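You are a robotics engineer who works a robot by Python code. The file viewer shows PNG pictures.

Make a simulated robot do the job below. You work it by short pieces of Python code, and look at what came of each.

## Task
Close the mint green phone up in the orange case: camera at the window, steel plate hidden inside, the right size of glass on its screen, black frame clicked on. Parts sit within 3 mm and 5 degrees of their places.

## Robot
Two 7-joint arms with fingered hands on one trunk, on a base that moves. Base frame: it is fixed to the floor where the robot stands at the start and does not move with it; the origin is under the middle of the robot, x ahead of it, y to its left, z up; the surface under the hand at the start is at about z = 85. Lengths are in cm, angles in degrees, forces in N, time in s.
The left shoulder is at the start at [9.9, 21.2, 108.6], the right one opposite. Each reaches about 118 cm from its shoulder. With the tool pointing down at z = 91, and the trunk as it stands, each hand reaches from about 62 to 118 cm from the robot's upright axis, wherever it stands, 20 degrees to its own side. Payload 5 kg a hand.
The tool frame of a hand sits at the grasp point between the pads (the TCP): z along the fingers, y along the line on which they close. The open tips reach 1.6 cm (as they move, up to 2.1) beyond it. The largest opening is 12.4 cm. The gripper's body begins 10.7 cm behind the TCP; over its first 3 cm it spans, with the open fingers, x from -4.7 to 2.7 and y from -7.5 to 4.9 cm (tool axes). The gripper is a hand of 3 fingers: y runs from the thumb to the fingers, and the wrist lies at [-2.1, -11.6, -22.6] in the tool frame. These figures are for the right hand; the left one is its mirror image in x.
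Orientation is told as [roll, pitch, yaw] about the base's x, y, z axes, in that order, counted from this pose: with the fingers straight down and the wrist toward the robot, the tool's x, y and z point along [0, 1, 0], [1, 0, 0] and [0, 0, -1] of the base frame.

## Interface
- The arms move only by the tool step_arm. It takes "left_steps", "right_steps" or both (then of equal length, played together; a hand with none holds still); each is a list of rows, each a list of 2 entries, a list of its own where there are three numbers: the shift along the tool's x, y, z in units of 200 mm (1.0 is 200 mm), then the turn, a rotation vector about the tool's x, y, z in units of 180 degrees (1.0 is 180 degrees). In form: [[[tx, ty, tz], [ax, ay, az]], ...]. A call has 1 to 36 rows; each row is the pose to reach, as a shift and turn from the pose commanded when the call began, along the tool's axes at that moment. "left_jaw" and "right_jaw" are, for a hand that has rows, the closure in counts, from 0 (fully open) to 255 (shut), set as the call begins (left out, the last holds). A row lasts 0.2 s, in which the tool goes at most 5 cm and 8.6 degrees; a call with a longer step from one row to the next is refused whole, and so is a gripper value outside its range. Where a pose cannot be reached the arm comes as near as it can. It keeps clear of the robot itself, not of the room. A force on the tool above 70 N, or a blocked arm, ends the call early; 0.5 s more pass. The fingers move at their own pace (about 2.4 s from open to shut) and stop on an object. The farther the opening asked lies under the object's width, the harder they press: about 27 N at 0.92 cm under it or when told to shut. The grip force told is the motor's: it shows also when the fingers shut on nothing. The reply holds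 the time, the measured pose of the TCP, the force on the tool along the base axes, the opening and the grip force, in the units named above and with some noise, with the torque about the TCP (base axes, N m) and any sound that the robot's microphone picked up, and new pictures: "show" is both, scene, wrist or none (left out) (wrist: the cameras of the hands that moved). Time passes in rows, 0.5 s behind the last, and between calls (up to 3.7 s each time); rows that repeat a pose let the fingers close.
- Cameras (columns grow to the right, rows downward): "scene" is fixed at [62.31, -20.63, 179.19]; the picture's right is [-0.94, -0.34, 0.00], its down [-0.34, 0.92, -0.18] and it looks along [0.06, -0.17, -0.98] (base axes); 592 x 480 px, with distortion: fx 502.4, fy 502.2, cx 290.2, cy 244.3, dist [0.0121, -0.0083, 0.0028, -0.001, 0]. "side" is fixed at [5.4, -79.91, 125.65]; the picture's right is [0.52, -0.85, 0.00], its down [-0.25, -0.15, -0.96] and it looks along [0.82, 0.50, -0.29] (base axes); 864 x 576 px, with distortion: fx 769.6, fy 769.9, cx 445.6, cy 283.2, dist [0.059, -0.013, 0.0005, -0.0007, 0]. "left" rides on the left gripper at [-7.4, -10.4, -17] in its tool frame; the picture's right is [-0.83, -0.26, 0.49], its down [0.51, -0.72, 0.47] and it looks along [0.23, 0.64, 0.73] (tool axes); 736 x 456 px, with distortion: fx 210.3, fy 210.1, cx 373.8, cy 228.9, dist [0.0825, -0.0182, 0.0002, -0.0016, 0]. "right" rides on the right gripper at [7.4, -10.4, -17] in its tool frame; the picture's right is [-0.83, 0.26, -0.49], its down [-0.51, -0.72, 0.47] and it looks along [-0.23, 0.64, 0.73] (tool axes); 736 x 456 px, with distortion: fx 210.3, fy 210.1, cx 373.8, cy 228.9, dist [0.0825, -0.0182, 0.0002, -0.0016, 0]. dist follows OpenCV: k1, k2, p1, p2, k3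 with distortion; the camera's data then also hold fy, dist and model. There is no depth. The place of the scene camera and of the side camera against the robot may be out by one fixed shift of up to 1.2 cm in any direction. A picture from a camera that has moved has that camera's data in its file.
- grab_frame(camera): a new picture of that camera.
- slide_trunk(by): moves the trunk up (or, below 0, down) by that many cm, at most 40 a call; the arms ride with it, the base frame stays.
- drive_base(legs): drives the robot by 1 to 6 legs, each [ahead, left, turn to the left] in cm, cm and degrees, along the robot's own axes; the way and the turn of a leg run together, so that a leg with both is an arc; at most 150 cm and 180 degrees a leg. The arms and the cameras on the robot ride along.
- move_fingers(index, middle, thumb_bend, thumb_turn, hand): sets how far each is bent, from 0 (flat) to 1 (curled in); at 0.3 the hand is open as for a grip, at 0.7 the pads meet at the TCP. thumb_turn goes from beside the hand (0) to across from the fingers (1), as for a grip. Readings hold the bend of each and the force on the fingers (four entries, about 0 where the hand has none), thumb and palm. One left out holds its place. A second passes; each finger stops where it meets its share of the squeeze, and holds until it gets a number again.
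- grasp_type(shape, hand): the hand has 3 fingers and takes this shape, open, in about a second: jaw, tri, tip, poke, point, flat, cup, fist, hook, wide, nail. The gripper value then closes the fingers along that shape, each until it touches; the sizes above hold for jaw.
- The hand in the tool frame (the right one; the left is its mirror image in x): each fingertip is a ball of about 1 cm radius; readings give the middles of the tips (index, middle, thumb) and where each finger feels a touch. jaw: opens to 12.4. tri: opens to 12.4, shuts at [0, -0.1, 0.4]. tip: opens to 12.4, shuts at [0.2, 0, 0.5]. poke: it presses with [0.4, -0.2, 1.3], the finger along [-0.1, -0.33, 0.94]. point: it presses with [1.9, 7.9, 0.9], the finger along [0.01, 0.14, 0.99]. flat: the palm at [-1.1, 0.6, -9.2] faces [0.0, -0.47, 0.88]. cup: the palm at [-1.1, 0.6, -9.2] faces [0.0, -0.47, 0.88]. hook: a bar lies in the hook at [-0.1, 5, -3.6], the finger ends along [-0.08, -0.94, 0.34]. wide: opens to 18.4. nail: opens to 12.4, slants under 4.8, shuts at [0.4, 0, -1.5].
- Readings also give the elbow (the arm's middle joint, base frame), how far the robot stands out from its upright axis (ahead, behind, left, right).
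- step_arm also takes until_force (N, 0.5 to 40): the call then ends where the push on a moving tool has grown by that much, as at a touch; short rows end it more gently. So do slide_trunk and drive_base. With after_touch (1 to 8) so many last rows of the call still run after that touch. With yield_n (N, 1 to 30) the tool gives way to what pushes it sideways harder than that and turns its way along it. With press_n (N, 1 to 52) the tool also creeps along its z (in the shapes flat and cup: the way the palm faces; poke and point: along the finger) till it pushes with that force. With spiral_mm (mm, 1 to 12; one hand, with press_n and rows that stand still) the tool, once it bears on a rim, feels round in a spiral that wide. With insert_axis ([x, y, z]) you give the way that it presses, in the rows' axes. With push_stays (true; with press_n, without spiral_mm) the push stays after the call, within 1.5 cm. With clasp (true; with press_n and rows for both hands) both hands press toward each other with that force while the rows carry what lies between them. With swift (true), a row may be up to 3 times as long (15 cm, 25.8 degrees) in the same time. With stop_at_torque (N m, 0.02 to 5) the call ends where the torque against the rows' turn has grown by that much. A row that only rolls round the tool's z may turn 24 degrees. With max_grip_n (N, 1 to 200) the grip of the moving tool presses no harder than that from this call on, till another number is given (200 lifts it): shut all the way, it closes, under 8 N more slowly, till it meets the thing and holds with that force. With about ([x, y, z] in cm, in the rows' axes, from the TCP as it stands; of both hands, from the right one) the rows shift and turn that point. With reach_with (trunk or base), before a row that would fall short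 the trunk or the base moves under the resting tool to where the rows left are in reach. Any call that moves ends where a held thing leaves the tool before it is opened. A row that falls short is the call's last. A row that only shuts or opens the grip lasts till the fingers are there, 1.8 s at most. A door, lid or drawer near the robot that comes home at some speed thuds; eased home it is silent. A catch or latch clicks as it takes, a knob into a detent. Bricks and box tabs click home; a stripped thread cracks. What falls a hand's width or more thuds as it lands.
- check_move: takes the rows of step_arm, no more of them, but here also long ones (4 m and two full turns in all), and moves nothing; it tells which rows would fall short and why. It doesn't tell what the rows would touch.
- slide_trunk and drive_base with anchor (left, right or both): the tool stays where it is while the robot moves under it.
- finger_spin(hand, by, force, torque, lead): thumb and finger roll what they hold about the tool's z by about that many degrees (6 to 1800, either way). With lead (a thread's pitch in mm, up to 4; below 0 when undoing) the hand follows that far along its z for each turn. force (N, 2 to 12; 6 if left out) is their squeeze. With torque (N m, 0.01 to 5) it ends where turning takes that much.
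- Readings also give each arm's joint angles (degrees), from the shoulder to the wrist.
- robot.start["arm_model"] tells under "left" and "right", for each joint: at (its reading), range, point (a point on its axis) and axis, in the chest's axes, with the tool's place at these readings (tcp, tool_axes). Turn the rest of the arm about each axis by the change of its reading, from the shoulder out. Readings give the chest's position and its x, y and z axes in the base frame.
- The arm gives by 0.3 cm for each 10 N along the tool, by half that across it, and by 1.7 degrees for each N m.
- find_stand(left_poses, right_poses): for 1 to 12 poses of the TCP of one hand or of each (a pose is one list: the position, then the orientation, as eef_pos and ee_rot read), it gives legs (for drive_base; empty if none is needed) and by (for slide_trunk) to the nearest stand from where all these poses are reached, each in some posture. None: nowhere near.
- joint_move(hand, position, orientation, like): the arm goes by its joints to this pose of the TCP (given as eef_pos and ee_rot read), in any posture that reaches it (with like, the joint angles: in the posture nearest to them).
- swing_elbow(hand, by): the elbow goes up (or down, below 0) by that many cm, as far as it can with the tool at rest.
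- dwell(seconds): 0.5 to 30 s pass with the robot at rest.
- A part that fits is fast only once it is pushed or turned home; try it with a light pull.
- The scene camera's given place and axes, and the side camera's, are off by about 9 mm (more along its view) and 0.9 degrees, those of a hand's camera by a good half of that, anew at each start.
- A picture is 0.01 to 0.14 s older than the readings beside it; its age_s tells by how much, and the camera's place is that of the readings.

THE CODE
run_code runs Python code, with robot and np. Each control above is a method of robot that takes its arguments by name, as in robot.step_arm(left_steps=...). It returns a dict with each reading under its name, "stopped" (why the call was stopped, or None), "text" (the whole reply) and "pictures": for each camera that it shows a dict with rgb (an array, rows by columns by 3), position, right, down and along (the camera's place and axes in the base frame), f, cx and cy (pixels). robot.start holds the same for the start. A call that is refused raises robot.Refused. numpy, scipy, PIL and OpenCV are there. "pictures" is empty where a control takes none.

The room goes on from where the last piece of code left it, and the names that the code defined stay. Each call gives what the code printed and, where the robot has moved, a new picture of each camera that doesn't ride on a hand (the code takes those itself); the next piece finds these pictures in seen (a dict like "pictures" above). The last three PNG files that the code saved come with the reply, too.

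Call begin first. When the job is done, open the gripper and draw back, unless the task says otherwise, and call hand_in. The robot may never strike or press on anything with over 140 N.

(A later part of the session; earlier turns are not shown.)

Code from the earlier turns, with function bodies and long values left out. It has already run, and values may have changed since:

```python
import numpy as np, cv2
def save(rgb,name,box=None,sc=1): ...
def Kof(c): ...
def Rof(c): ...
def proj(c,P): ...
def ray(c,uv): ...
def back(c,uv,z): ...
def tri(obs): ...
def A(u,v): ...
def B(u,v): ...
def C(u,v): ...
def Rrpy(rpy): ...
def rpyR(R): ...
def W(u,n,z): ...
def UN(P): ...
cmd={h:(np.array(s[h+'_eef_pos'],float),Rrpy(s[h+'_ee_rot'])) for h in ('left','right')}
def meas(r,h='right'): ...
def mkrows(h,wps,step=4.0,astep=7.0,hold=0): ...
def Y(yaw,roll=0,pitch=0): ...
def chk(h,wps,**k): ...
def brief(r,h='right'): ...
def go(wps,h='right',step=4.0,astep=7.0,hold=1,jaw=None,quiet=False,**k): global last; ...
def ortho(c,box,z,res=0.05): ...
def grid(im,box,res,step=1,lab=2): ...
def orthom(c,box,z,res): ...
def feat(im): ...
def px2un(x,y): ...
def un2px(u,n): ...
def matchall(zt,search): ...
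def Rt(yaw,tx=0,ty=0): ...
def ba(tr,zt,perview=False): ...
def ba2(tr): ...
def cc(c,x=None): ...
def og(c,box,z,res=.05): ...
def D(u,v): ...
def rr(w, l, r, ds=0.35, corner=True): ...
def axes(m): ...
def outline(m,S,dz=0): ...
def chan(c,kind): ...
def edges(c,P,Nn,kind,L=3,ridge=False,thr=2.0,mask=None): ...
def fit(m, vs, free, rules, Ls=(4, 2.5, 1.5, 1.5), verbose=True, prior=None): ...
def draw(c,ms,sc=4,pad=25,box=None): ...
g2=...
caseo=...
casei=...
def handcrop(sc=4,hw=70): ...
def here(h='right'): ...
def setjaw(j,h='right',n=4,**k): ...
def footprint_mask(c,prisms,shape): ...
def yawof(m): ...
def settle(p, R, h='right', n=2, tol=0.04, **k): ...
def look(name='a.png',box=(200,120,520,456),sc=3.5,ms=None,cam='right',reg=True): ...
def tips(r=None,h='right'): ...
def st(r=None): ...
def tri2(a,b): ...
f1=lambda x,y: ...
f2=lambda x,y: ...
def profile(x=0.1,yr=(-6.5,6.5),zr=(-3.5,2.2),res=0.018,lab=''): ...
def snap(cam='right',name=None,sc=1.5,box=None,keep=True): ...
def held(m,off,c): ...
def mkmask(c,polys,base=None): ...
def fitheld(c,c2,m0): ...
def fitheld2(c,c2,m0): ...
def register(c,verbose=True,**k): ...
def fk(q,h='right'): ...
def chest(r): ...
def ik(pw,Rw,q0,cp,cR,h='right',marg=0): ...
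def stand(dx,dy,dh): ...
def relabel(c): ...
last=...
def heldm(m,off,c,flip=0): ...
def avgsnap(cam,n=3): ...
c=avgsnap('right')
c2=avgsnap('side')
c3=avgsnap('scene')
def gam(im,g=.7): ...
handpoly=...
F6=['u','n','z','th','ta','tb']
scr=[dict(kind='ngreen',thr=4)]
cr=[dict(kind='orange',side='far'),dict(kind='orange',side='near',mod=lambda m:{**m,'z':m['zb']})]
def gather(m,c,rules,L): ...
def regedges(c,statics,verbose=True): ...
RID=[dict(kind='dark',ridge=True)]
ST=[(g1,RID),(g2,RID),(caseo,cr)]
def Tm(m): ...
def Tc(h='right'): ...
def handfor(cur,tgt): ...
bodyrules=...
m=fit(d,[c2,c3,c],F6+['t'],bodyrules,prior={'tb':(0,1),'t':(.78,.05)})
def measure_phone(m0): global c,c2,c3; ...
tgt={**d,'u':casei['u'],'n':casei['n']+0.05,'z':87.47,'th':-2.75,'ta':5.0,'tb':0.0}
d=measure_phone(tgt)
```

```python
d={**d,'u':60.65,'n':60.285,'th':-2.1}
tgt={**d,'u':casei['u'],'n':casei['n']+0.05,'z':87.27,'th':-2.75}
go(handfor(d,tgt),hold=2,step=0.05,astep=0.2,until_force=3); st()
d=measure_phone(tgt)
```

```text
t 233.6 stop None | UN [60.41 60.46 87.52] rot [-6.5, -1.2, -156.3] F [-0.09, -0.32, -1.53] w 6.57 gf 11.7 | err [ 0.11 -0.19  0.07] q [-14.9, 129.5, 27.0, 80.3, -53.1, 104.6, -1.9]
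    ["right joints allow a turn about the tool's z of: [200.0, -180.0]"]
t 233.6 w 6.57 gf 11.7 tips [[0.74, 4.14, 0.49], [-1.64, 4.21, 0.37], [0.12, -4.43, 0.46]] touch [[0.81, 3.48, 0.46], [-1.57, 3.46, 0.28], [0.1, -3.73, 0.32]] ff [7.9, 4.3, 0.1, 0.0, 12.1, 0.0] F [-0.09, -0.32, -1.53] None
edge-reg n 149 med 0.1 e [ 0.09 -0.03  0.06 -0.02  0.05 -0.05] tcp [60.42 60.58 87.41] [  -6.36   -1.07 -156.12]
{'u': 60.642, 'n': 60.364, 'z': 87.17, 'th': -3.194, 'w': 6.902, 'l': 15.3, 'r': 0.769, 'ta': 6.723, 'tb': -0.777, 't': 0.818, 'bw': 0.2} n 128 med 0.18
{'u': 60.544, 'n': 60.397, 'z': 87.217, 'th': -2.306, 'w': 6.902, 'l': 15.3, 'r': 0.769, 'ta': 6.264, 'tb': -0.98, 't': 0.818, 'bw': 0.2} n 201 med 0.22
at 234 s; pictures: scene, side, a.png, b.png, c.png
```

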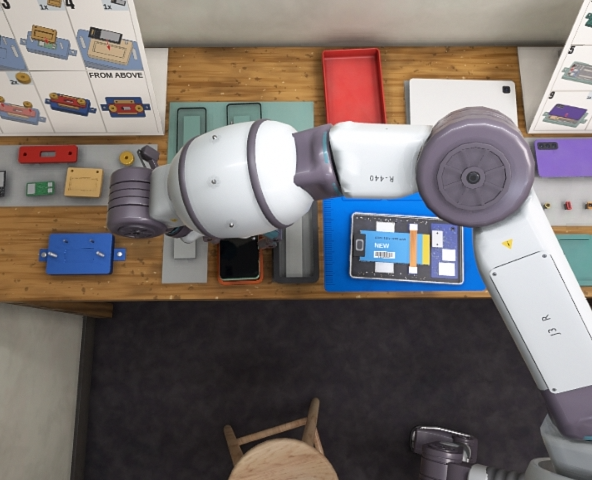

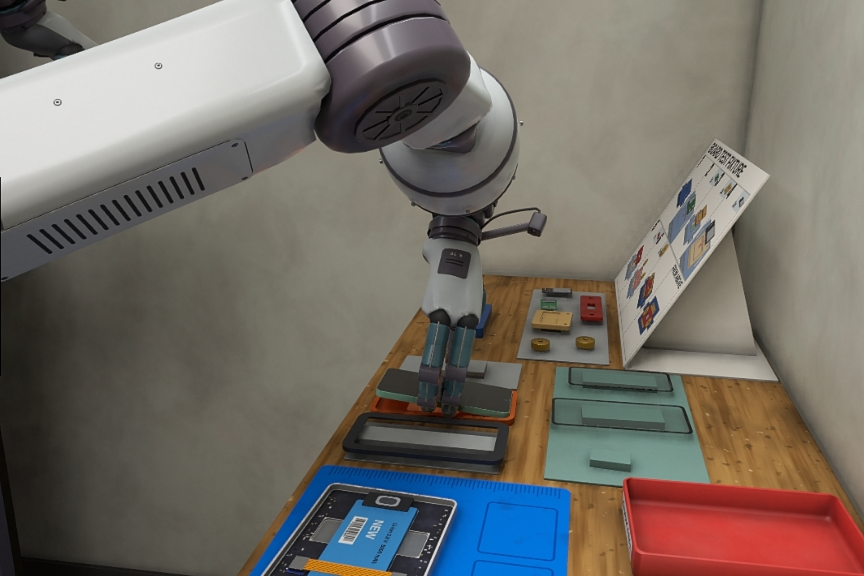

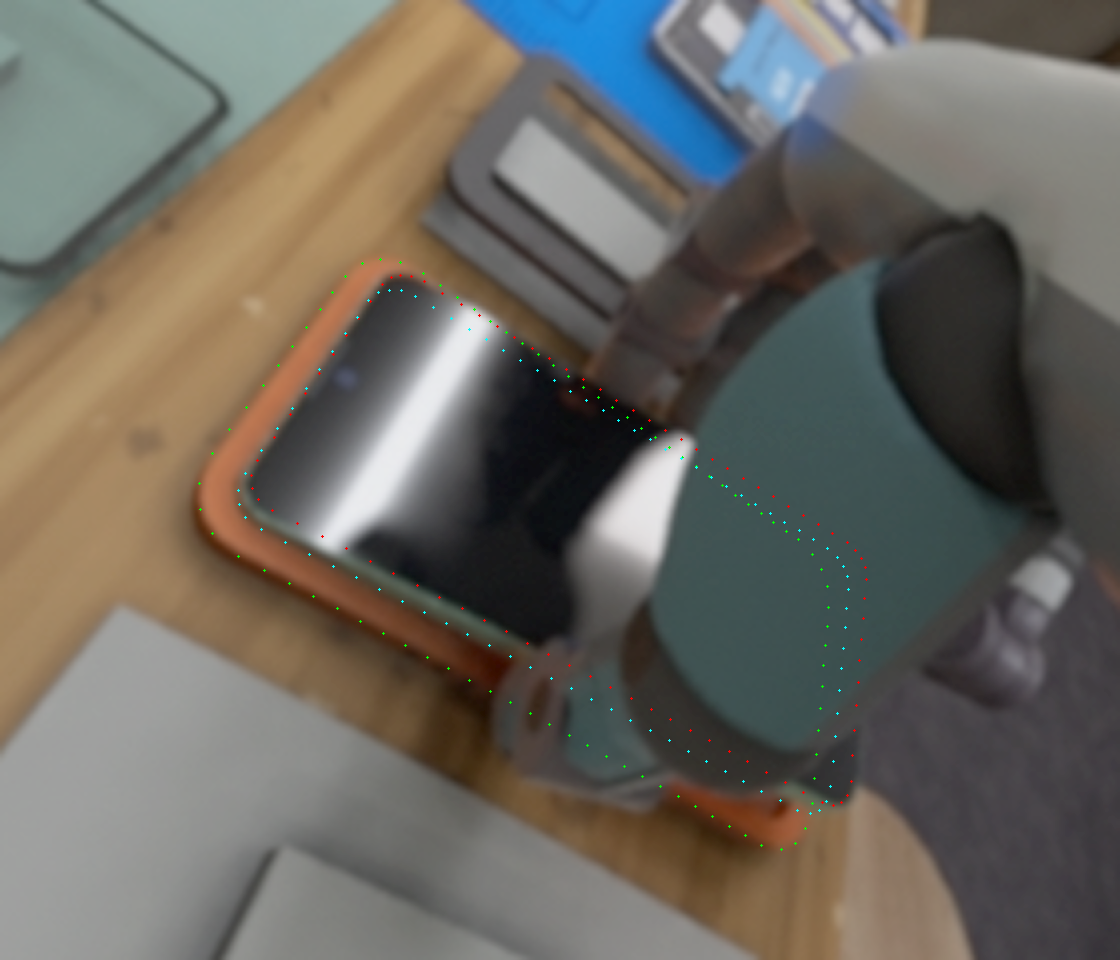

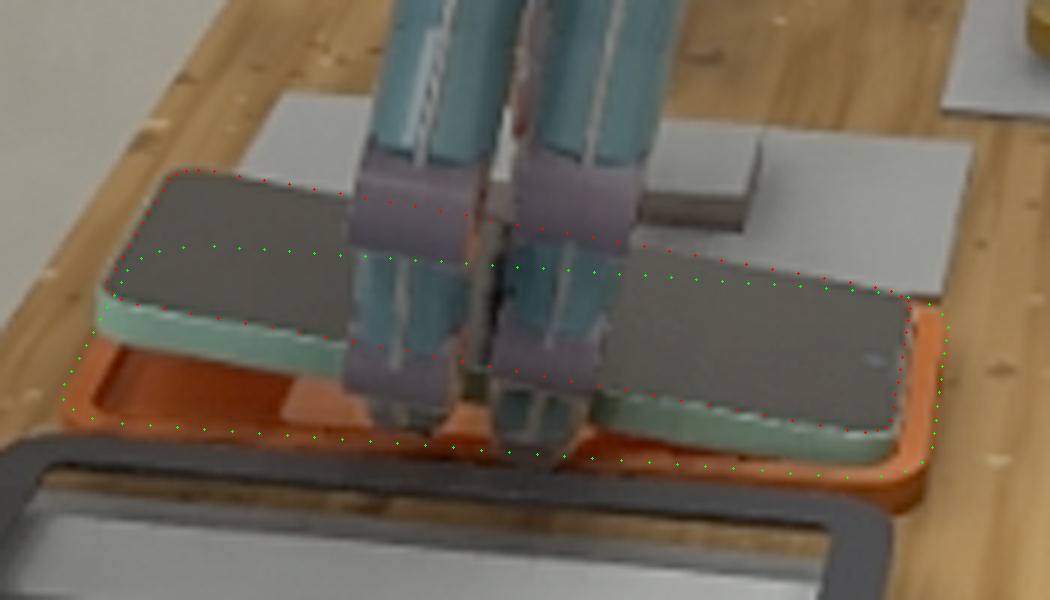

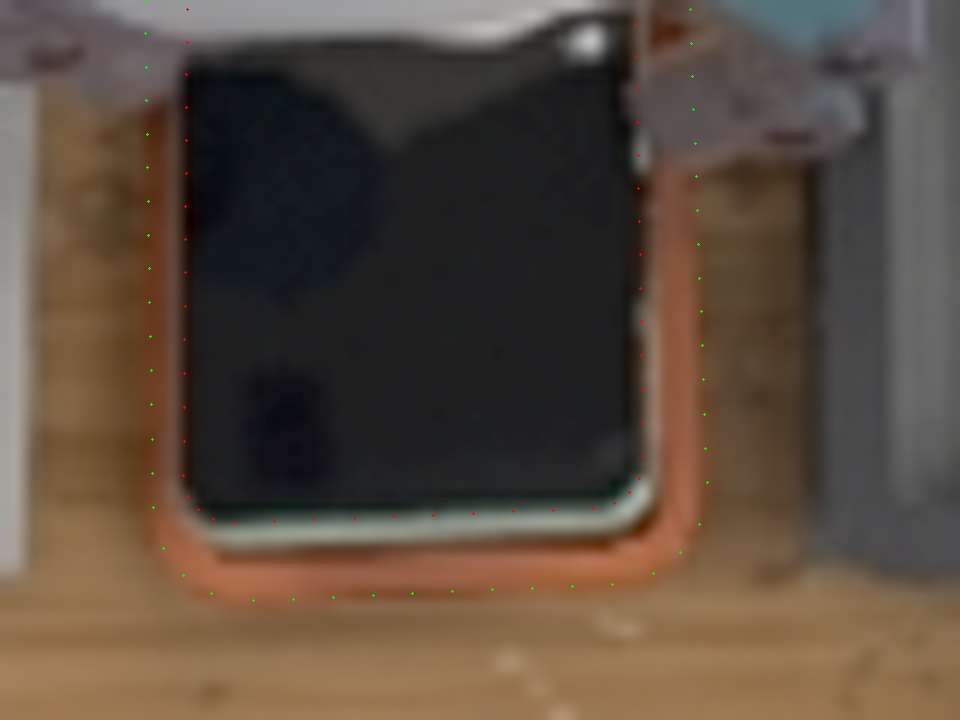

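```python
p,R=here(); go((p+W(-0.01,0.12,0.02),R),hold=2,step=0.04); st()
d=measure_phone({**d,'n':60.47})
setjaw(100,n=5); st(); print([l for l in last['text'].split('\n') if not l.startswith(('left','right'))])
p,R=here(); go((p+[0,0,3],R),hold=0,step=0.6)
go((W(59,55,94),Y(203)),hold=2,jaw=60)
c=avgsnap('right'); register(c); c2=avgsnap('side')
save(gam(draw(c,[caseo],4)),'a.png'); save(gam(draw(c2,[caseo],6,box=(360,340,535,440))),'b.png')
```

```text
t 234.9 stop None | UN [60.27 60.78 87.58] rot [-6.5, -1.1, -156.3] F [-0.28, -0.36, -1.95] w 6.56 gf 12.2 | err [-0.01  0.01  0.11] q [-14.7, 129.4, 27.0, 80.4, -53.2, 104.7, -2.0]
    ["right joints allow a turn about the tool's z of: [200.0, -180.0]"]
t 234.9 w 6.56 gf 12.2 tips [[0.74, 4.14, 0.49], [-1.58, 4.28, 0.53], [-0.04, -4.52, 0.36]] touch [[0.82, 3.41, 0.54], [-1.62, 3.51, 0.42], [-0.12, -3.61, 0.37]] ff [7.7, 4.1, 0.0, 0.0, 12.0, 0.0] F [-0.28, -0.36, -1.95] None
edge-reg n 164 med 0.12 e [-0.02  0.05 -0.14  0.04  0.12 -0.12] tcp [60.34 60.7  87.53] [  -6.34   -1.06 -156.12]
{'u': 60.529, 'n': 60.423, 'z': 87.266, 'th': -4.14, 'w': 6.902, 'l': 15.3, 'r': 0.769, 'ta': 5.316, 'tb': -0.388, 't': 0.818, 'bw': 0.2} n 126 med 0.13
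{'u': 60.456, 'n': 60.427, 'z': 87.307, 'th': -3.939, 'w': 6.902, 'l': 15.3, 'r': 0.769, 'ta': 5.236, 'tb': -0.383, 't': 0.818, 'bw': 0.2} n 183 med 0.17
100 w 7.45 gf 0.0 [[0.9, 4.67, 0.48], [-1.59, 4.66, 0.49], [0.01, -4.78, 0.36]] [0.46, 0.46, 0.46, 0.99] [0.0, 0.0, 0.1, 0.1, 0.1, 0.0] None
t 237.1 w 7.45 gf 0.0 tips [[0.9, 4.67, 0.48], [-1.59, 4.66, 0.49], [0.01, -4.78, 0.36]] touch None ff [0.0, 0.0, 0.1, 0.1, 0.1, 0.0] F [0.06, -0.15, -0.17] None
['time_s: 237.1', 'trunk travel left (down, up): [-27.5, 28.9]', 'robot x, y, heading: [0.0, -0.07, 14.9]', 'stands out: [83.6, 29.7, 43.0, 66.1]', 'chest position: [7.96, 2.2, 109.68]', 'chest axes: [[0.7799, 0.2057, -0.5911], [-0.2551, 0.9669, 0.0], [0.5715, 0.1508, 0.8066]]']
t 238.6 stop None | UN [60.23 60.58 90.61] rot [-6.5, -1.1, -156.3] F [-0.4, 1.0, 0.2] w 7.45 gf 0.1 | err [-0.06 -0.19  0.14] q [-12.2, 129.6, 26.8, 80.2, -52.6, 107.1, -2.0]
    ["right joints allow a turn about the tool's z of: [200.0, -180.0]"]
t 239.9 stop None | UN [58.96 54.98 94.17] rot [0.2, -0.1, -157.0] F [-0.4, 0.33, 0.27] w 9.48 gf 0.1 | err [-0.04 -0.02  0.17] q [-6.2, 131.3, 26.9, 90.3, -52.3, 105.8, 10.3]
    ["right joints allow a turn about the tool's z of: [180.0, -180.0]"]
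reg e [ 0.04 -0.08  0.14  0.28  0.31 -0.18] tcp [58.98 55.05 94.05] rot [   0.53    0.15 -156.91] | tcp-cmd [-0.02  0.05  0.05]
at 240 s; pictures: scene, side, c.png, a.png, b.png
```

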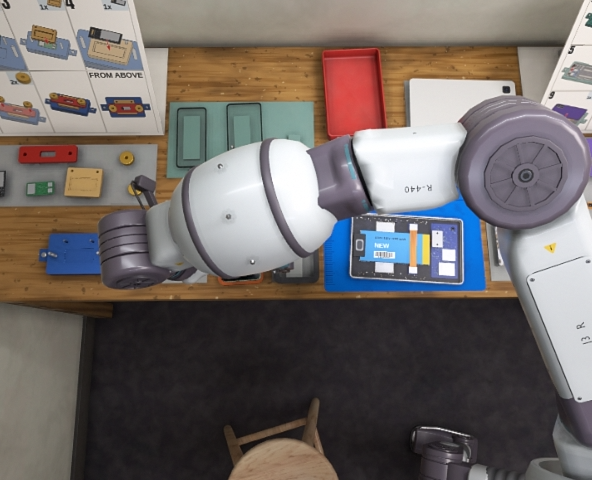

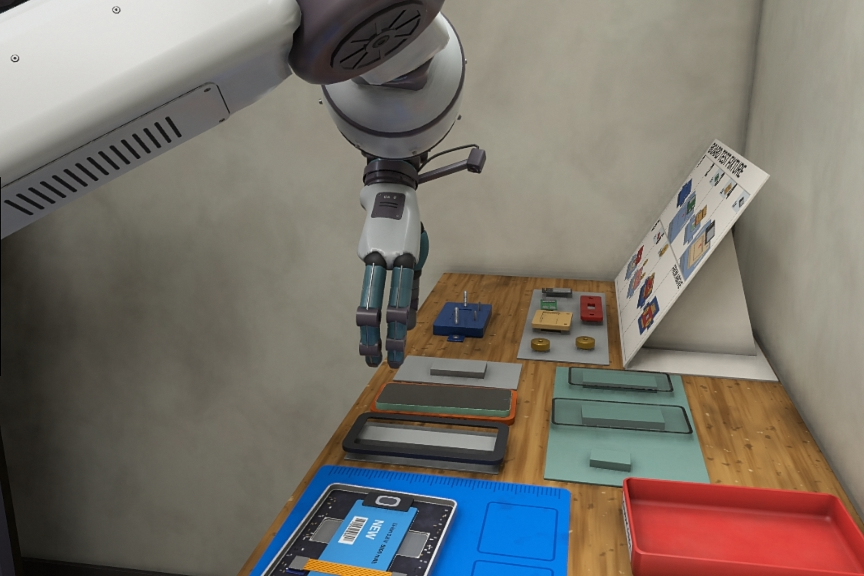

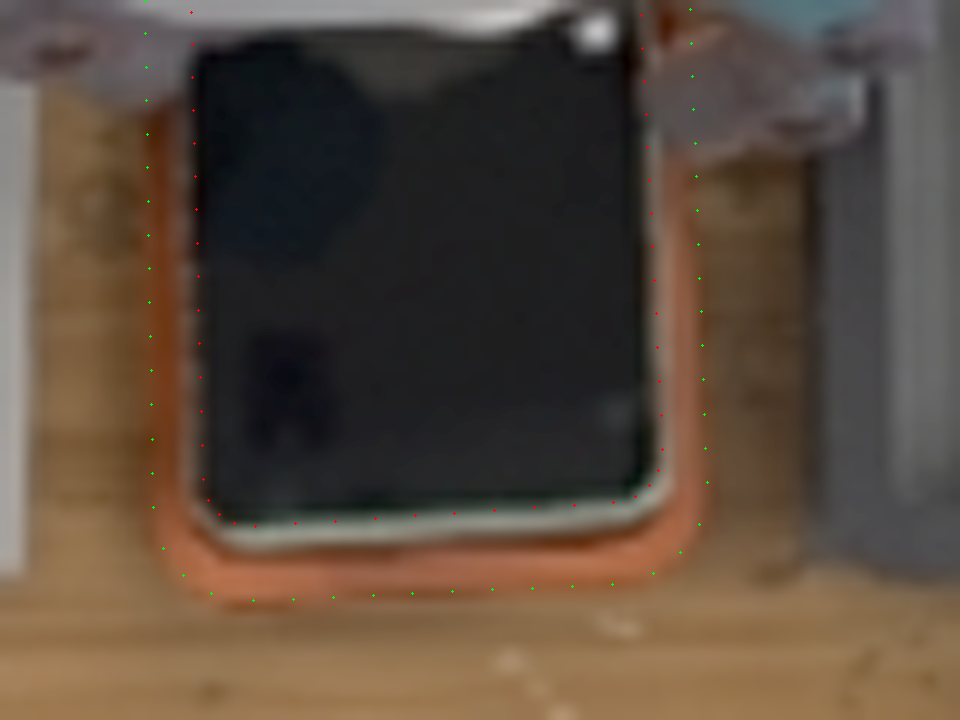

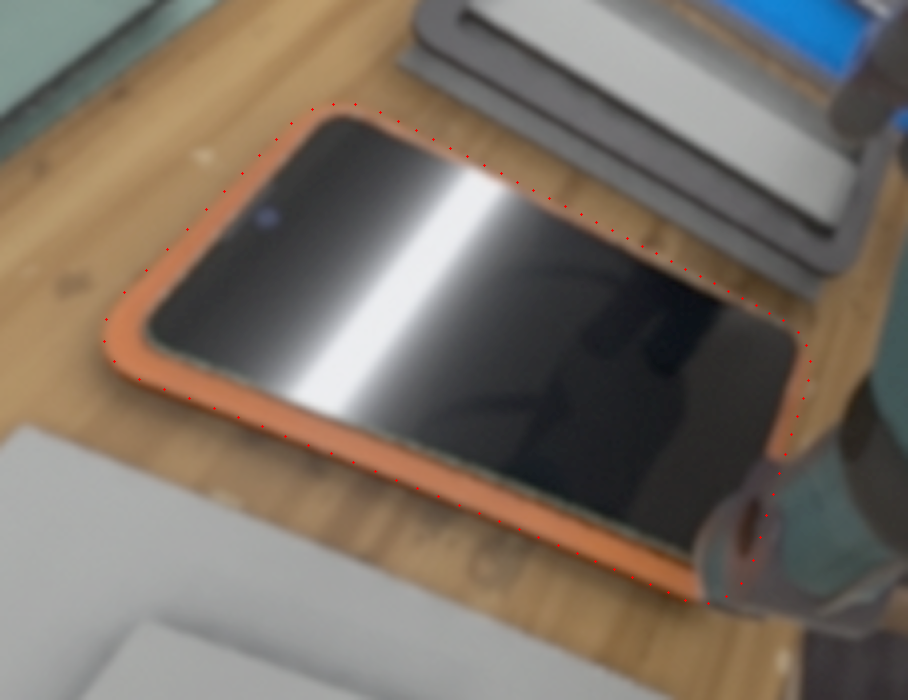

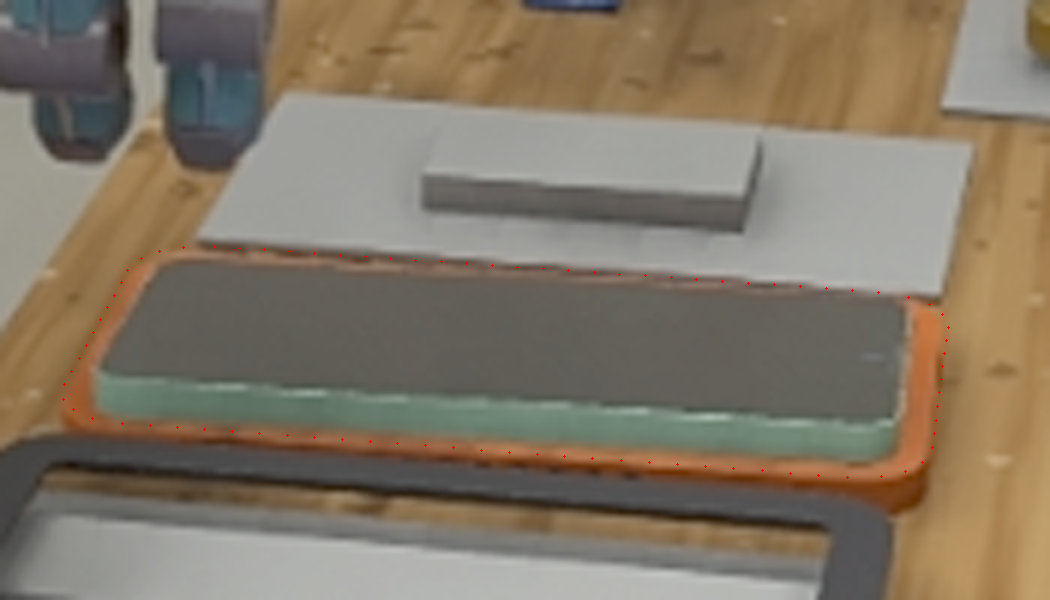

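```python
cB=c; regedges(cB,ST); c2B=c2
go((W(60,62,95),Y(110)),hold=0,quiet=True); go((W(62,74,95),Y(30)),hold=2)
c=avgsnap('right'); register(c); regedges(c,ST); c3=avgsnap('scene'); c2=avgsnap('side')
m0={**d,'u':60.45,'n':60.3,'z':86.4,'th':-3.5,'ta':0,'tb':-4}
ms_=fit(m0,[c2],['z','tb','ta','n'],scr)
m1=fit(ms_,[c2,c,cB,c3],F6,scr)
co=fit(caseo,[c2,c,cB,c3],['u','n','th'],cr)
save(gam(draw(c,[m1,co],4)),'a.png'); save(gam(draw(c2,[m1,co],6,box=(360,340,535,440))),'b.png'); save(gam(draw(c3,[m1,co],9,box=(205,190,285,295))),'c.png')
```

```text
edge-reg n 189 med 0.12 e [-0.08  0.04  0.05  0.02  0.02 -0.14] tcp [59.05 55.06 94.08] [   0.36   -0.2  -156.89]
t 246.3 stop None | UN [61.92 73.91 95.21] rot [-0.2, 0.2, 30.0] F [-0.03, -0.37, -0.32] w 9.49 gf 0.1 | err [-0.08 -0.09  0.21] q [24.9, 124.5, -17.2, 88.2, -23.4, 35.7, 133.8]
    ["right joints allow a turn about the tool's z of: [30.0, -340.0]"]
reg e [ 0.02 -0.02 -0.12 -0.07 -0.04 -0.  ] tcp [61.99 73.89 95.14] rot [-0.12  0.16 30.09] | tcp-cmd [-0.01 -0.11  0.14]
edge-reg n 219 med 0.12 e [-0.02 -0.05 -0.1  -0.02 -0.01  0.09] tcp [61.99 73.86 95.11] [-0.17  0.24 30.14]
{'u': 60.45, 'n': 60.347, 'z': 86.521, 'th': -3.5, 'w': 6.902, 'l': 15.3, 'r': 0.769, 'ta': -0.103, 'tb': -1.857, 't': 0.818, 'bw': 0.2} n 116 med 0.24
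{'u': 60.491, 'n': 60.334, 'z': 86.409, 'th': -3.82, 'w': 6.902, 'l': 15.3, 'r': 0.769, 'ta': -0.26, 'tb': -3.385, 't': 0.818, 'bw': 0.2} n 401 med 0.22
{'u': 60.556, 'n': 60.327, 'z': 85.921, 'zb': 85.172, 'th': -3.26, 'w': 8.488, 'l': 16.858, 'r': 1.503} n 386 med 0.28
at 246 s; pictures: scene, side, a.png, b.png, c.png
```

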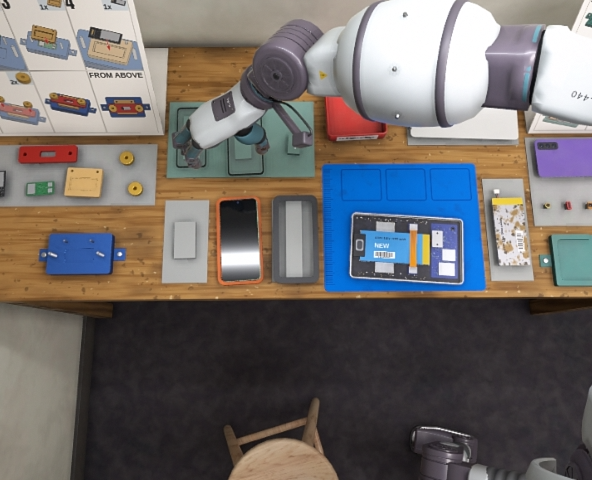

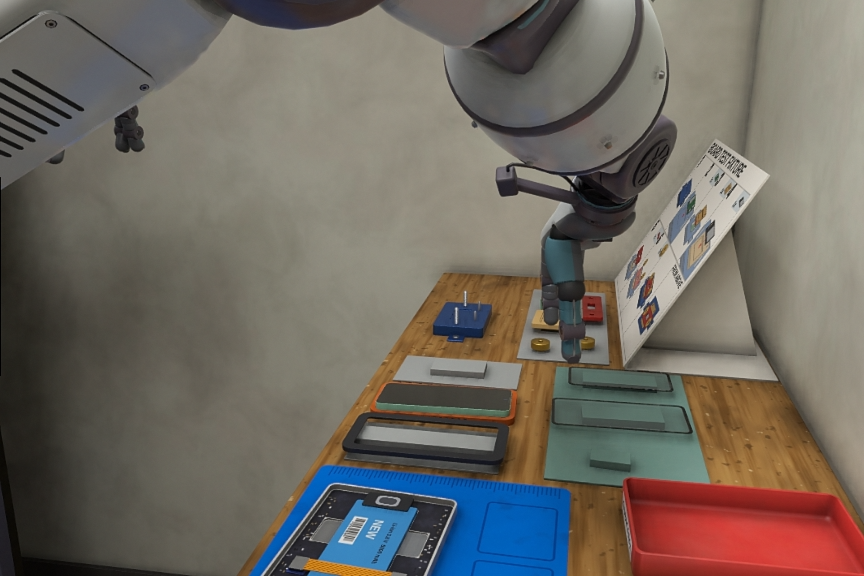

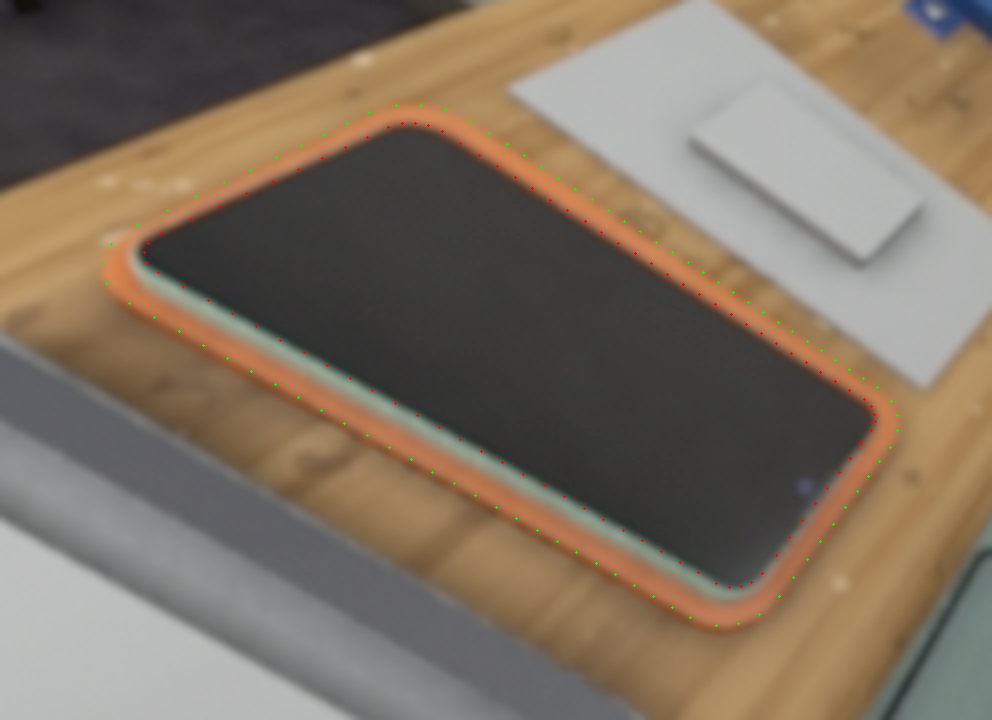

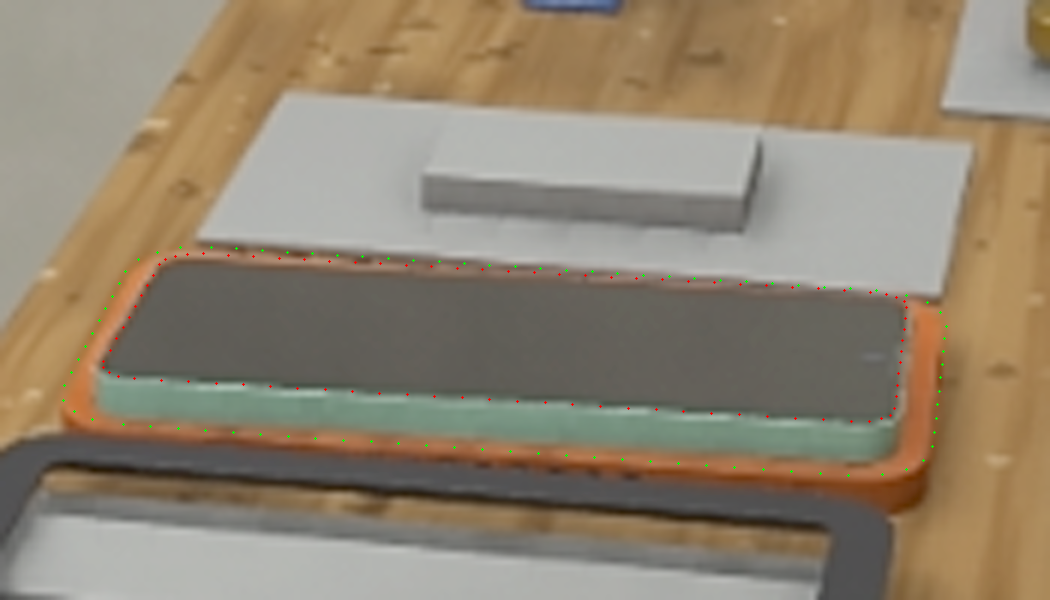

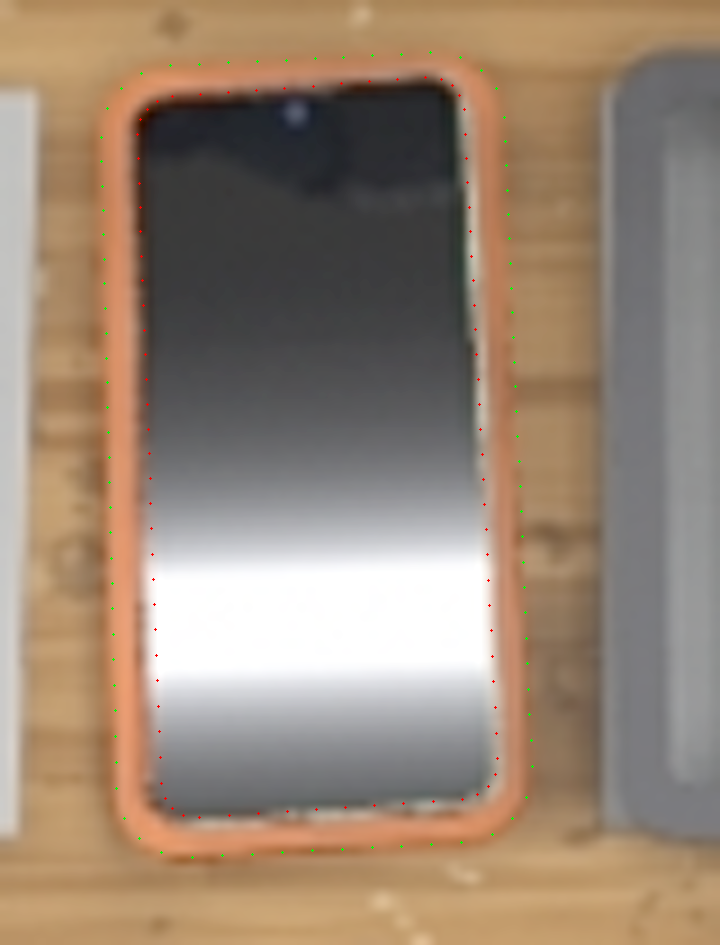

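```python
relabel(c)
Rq=Rt(23.6,2.5,0); pq=W(60.53,55.0,0)
go((pq+[0,0,90],Rq),hold=1,jaw=87)
go((pq+[0,0,88.3],Rq),hold=2,step=.6); c=snap(); register(c,verbose=False); regedges(c,[(co,cr)]); print(UN(c['tcp']-cmd['right'][0]))
go((pq+[0,0,87.05],Rq),hold=2,step=.15,until_force=3); st(); print(tips())
c=snap(); register(c); c2=snap('side')
save(gam(draw(c,[m1,co],4,box=(220,140,500,380))),'a.png'); save(gam(draw(c2,[m1,co],6,box=(350,340,535,440))),'b.png')
```

```text
t 248.0 stop None | UN [60.37 55.1  89.93] rot [0.1, 2.2, 23.5] F [0.1, 1.0, 0.4] w 8.14 gf 0.1 | err [-0.16  0.1  -0.07] q [20.7, 142.0, -19.6, 115.3, -18.6, 9.2, 149.9]
    ["right joints allow a turn about the tool's z of: [0.0, -360.0]"]
t 249.1 stop None | UN [60.6  54.97 88.21] rot [0.1, 2.2, 23.5] F [-0.04, -0.22, -0.23] w 8.14 gf 0.1 | err [ 0.07 -0.03 -0.09] q [18.9, 141.4, -19.2, 115.4, -18.4, 7.6, 149.4]
    ["right joints allow a turn about the tool's z of: [0.0, -360.0]"]
edge-reg n 64 med 0.14 e [ 0.01 -0.01 -0.08  0.01 -0.01 -0.05] tcp [60.56 55.01 88.21] [ 0.17  2.25 23.52]
[ 0.03  0.01 -0.09]
t 251.5 stop None | UN [60.62 54.95 87.05] rot [0.1, 2.2, 23.5] F [-0.37, 0.17, -0.01] w 8.15 gf 0.1 | err [ 0.09 -0.05  0.  ] q [17.6, 140.9, -18.9, 115.3, -18.3, 6.3, 148.9]
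    ["right joints allow a turn about the tool's z of: [0.0, -360.0]"]
t 251.5 w 8.15 gf 0.1 tips [[0.91, 4.99, 0.46], [-1.6, 4.97, 0.46], [-0.01, -5.17, 0.38]] touch None ff [0.0, 0.1, 0.1, 0.1, 0.0, 0.0] F [-0.37, 0.17, -0.01] None
[[65.53 53.76 86.4 ]
 [65.66 56.26 86.4 ]
 [55.45 55.26 86.87]]
reg e [ 0.01 -0.14 -0.11  0.08 -0.14 -0.19] tcp [60.7  55.01 87.09] rot [ 0.28  2.21 23.23] | tcp-cmd [0.17 0.01 0.04]
at 252 s; pictures: scene, side, a.png, b.png
```

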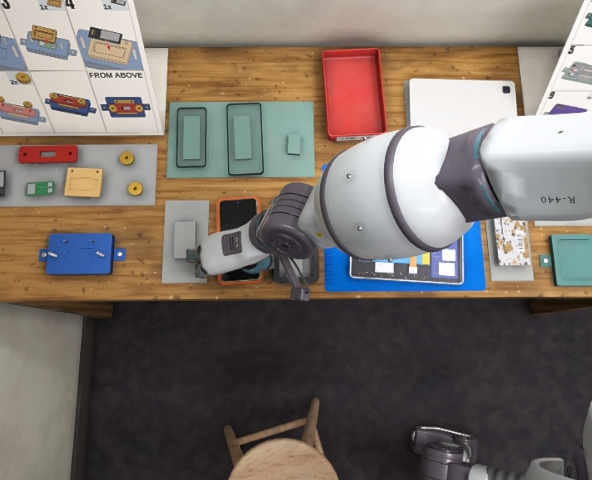

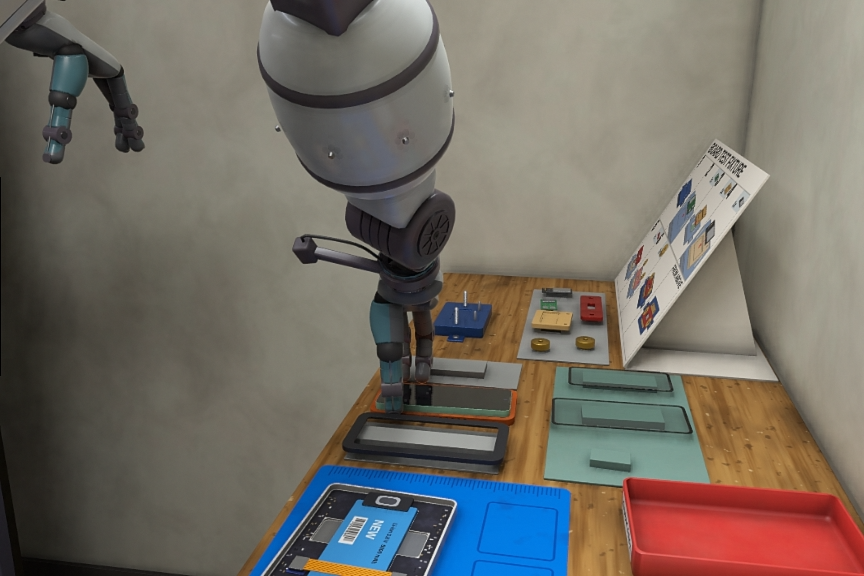

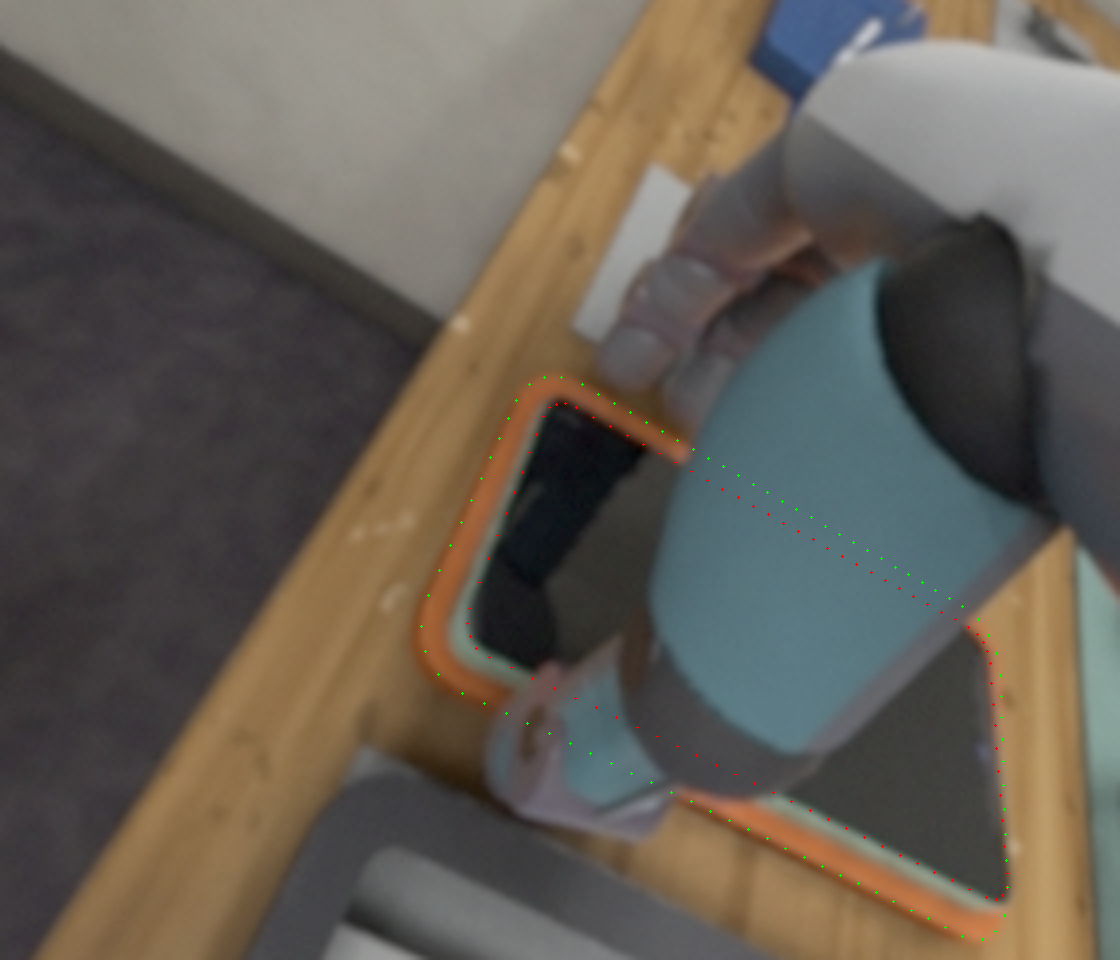

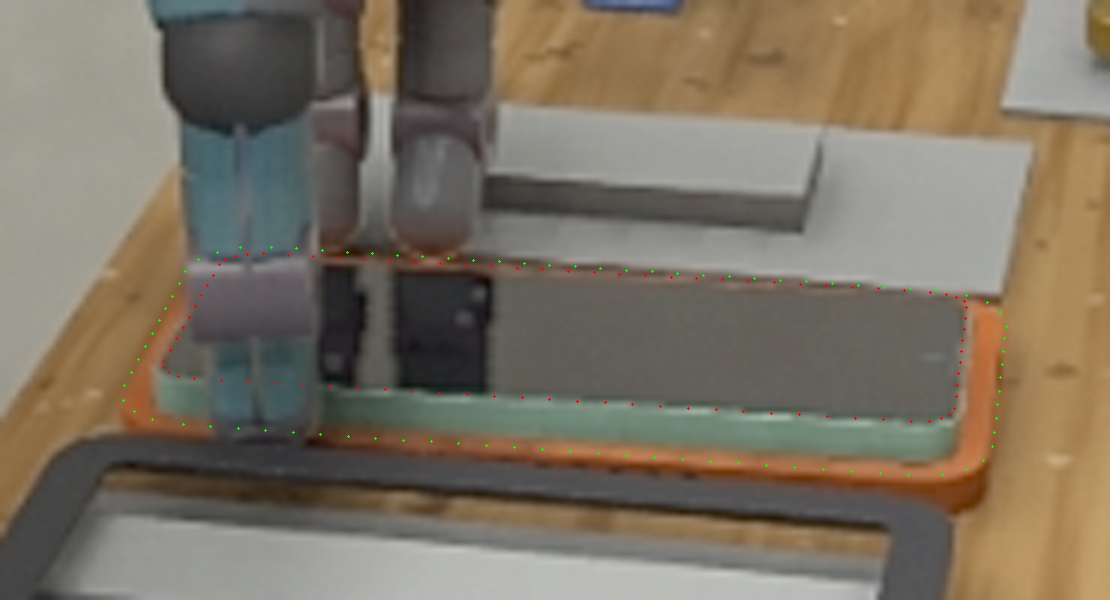

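```python
def other(r=None): print([l for l in (r or last)['text'].split('\n') if not l.startswith(('left','right','time','trunk','robot x','stands','chest'))])
setjaw(114,n=6,max_grip_n=5); st(); other()
c2=snap('side'); save(gam(draw(c2,[m1,co],6,box=(350,340,535,440))),'a.png')
setjaw(90,n=4); st(); other()
c2=snap('side'); save(gam(draw(c2,[m1,co],6,box=(350,340,535,440))),'b.png')
```

```text
114 w 6.88 gf 0.1 [[0.77, 4.42, 0.54], [-1.62, 4.37, 0.51], [-0.01, -4.64, 0.39]] [0.48, 0.48, 0.48, 1.0] [0.1, 0.2, 0.1, 0.0, 0.4, 0.0] stopped in row 5 (right hand): the held thing left the tool; the commanded pose is now the measured one
t 253.3 w 6.88 gf 0.1 tips [[0.77, 4.42, 0.54], [-1.62, 4.37, 0.51], [-0.01, -4.64, 0.39]] touch [None, None, [0.06, -4.0, 1.2]] ff [0.1, 0.2, 0.1, 0.0, 0.4, 0.0] F [0.29, 0.06, 0.84] stopped in row 5 (right hand): the held thing left the tool; the commanded pose is now the measured one
['stopped in row 5 (right hand): the held thing left the tool; the commanded pose is now the measured one']
90 w 8.05 gf 0.1 [[0.87, 5.03, 0.5], [-1.59, 5.07, 0.4], [0.0, -5.05, 0.41]] [0.44, 0.44, 0.44, 0.99] [0.1, 0.0, 0.1, 0.0, 0.1, 0.0] None
t 254.8 w 8.05 gf 0.1 tips [[0.87, 5.03, 0.5], [-1.59, 5.07, 0.4], [0.0, -5.05, 0.41]] touch None ff [0.1, 0.0, 0.1, 0.0, 0.1, 0.0] F [-0.02, -0.03, -0.03] None
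[]
at 255 s; pictures: scene, side, a.png, b.png
```

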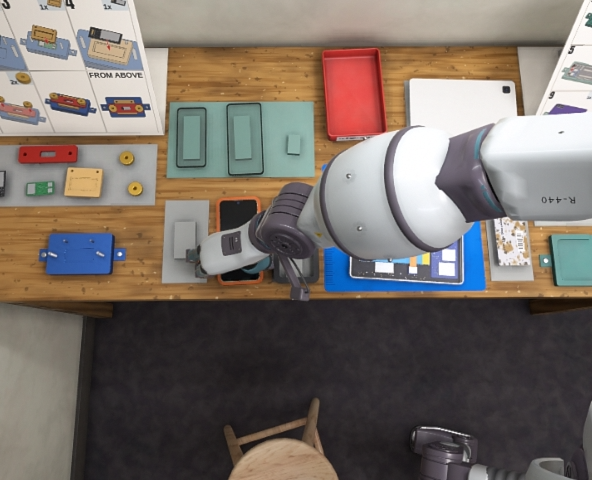

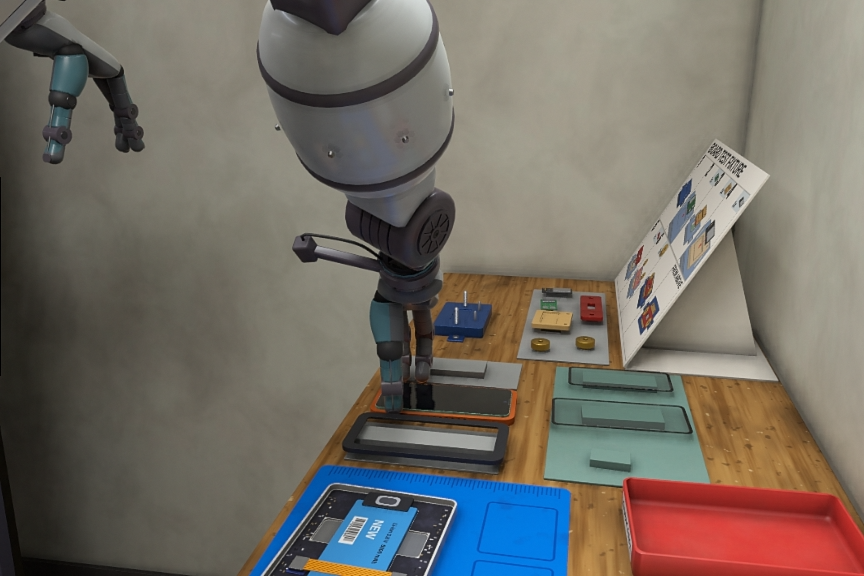

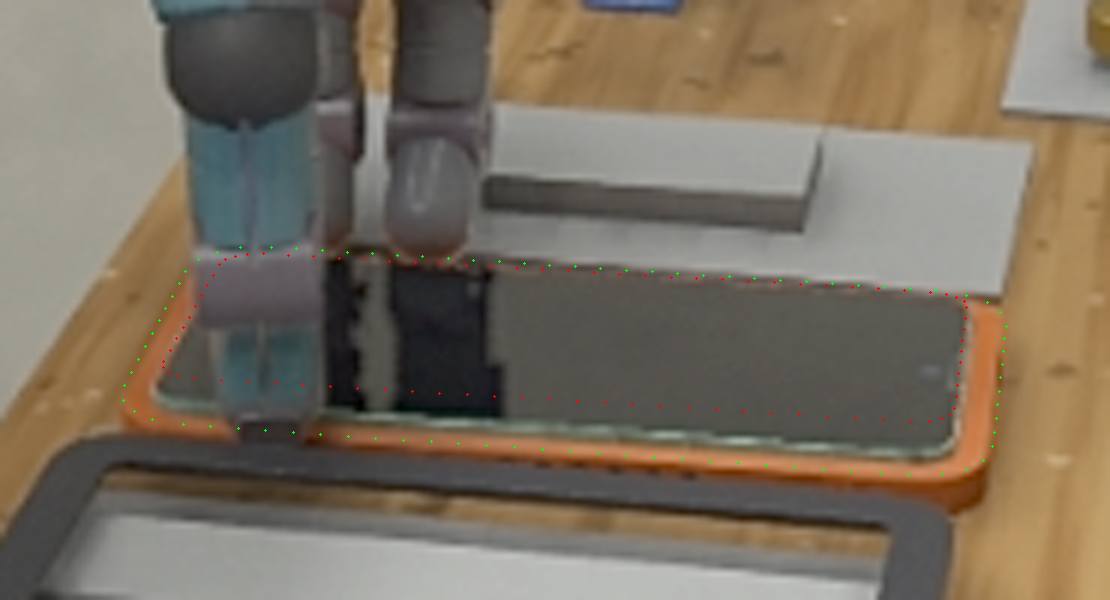

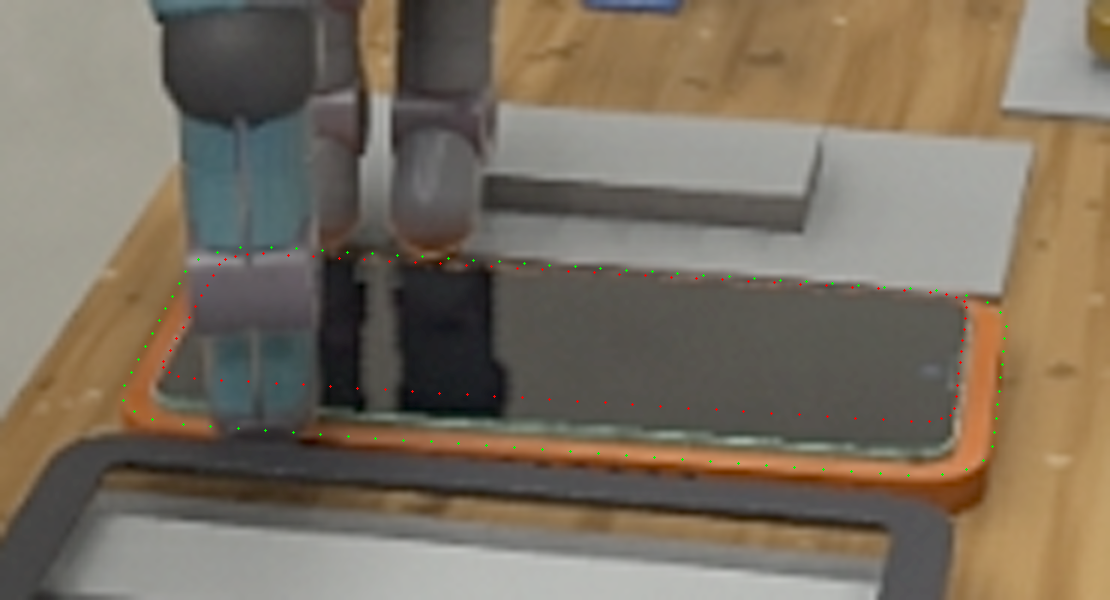

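```python
p,R=here(); go((p+[0,0,4],R),hold=0,step=1,quiet=True)
go((W(64,74,95),Y(28)),hold=2)
c=avgsnap('right'); register(c); relabel(c); c3=avgsnap('scene'); c2=avgsnap('side')
m2=fit({**m1,'z':86.15,'tb':0,'ta':0,'th':-3.2,'u':60.55},[c2,c,c3],F6,scr)
co=fit(co,[c2,c,c3],['u','n','th'],cr)
save(gam(draw(c,[m2,co],4)),'a.png'); save(gam(draw(c2,[m2,co],6,box=(360,340,535,440))),'b.png'); save(gam(draw(c3,[m2,co],9,box=(205,190,285,295))),'c.png')
g2n=fit(g2,[c2,c],['u','n','th'],RID)
```

```text
t 257.9 stop None | UN [64.17 74.14 94.99] rot [0.2, -0.1, 27.9] F [0.32, -0.36, 0.14] w 8.05 gf 0.0 | err [ 0.17  0.14 -0.01] q [20.1, 126.0, -14.7, 85.9, -20.3, 34.2, 134.3]
    ["right joints allow a turn about the tool's z of: [30.0, -340.0]"]
reg e [ 0.06 -0.09 -0.23 -0.14 -0.14 -0.07] tcp [64.24 74.12 94.87] rot [ 0.14 -0.16 27.93] | tcp-cmd [ 0.24  0.12 -0.13]
{'u': 60.549, 'n': 60.316, 'z': 86.202, 'th': -2.901, 'w': 6.902, 'l': 15.3, 'r': 0.769, 'ta': -0.021, 'tb': 1.882, 't': 0.818, 'bw': 0.2} n 329 med 0.21
{'u': 60.588, 'n': 60.349, 'z': 85.921, 'zb': 85.172, 'th': -3.062, 'w': 8.488, 'l': 16.858, 'r': 1.503} n 318 med 0.26
{'u': 59.954, 'n': 80.463, 'z': 86.286, 'th': -3.052, 'w': 6.64, 'l': 14.754, 'r': 0.713} n 211 med 0.17
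at 258 s; pictures: scene, side, a.png, b.png, c.png
```

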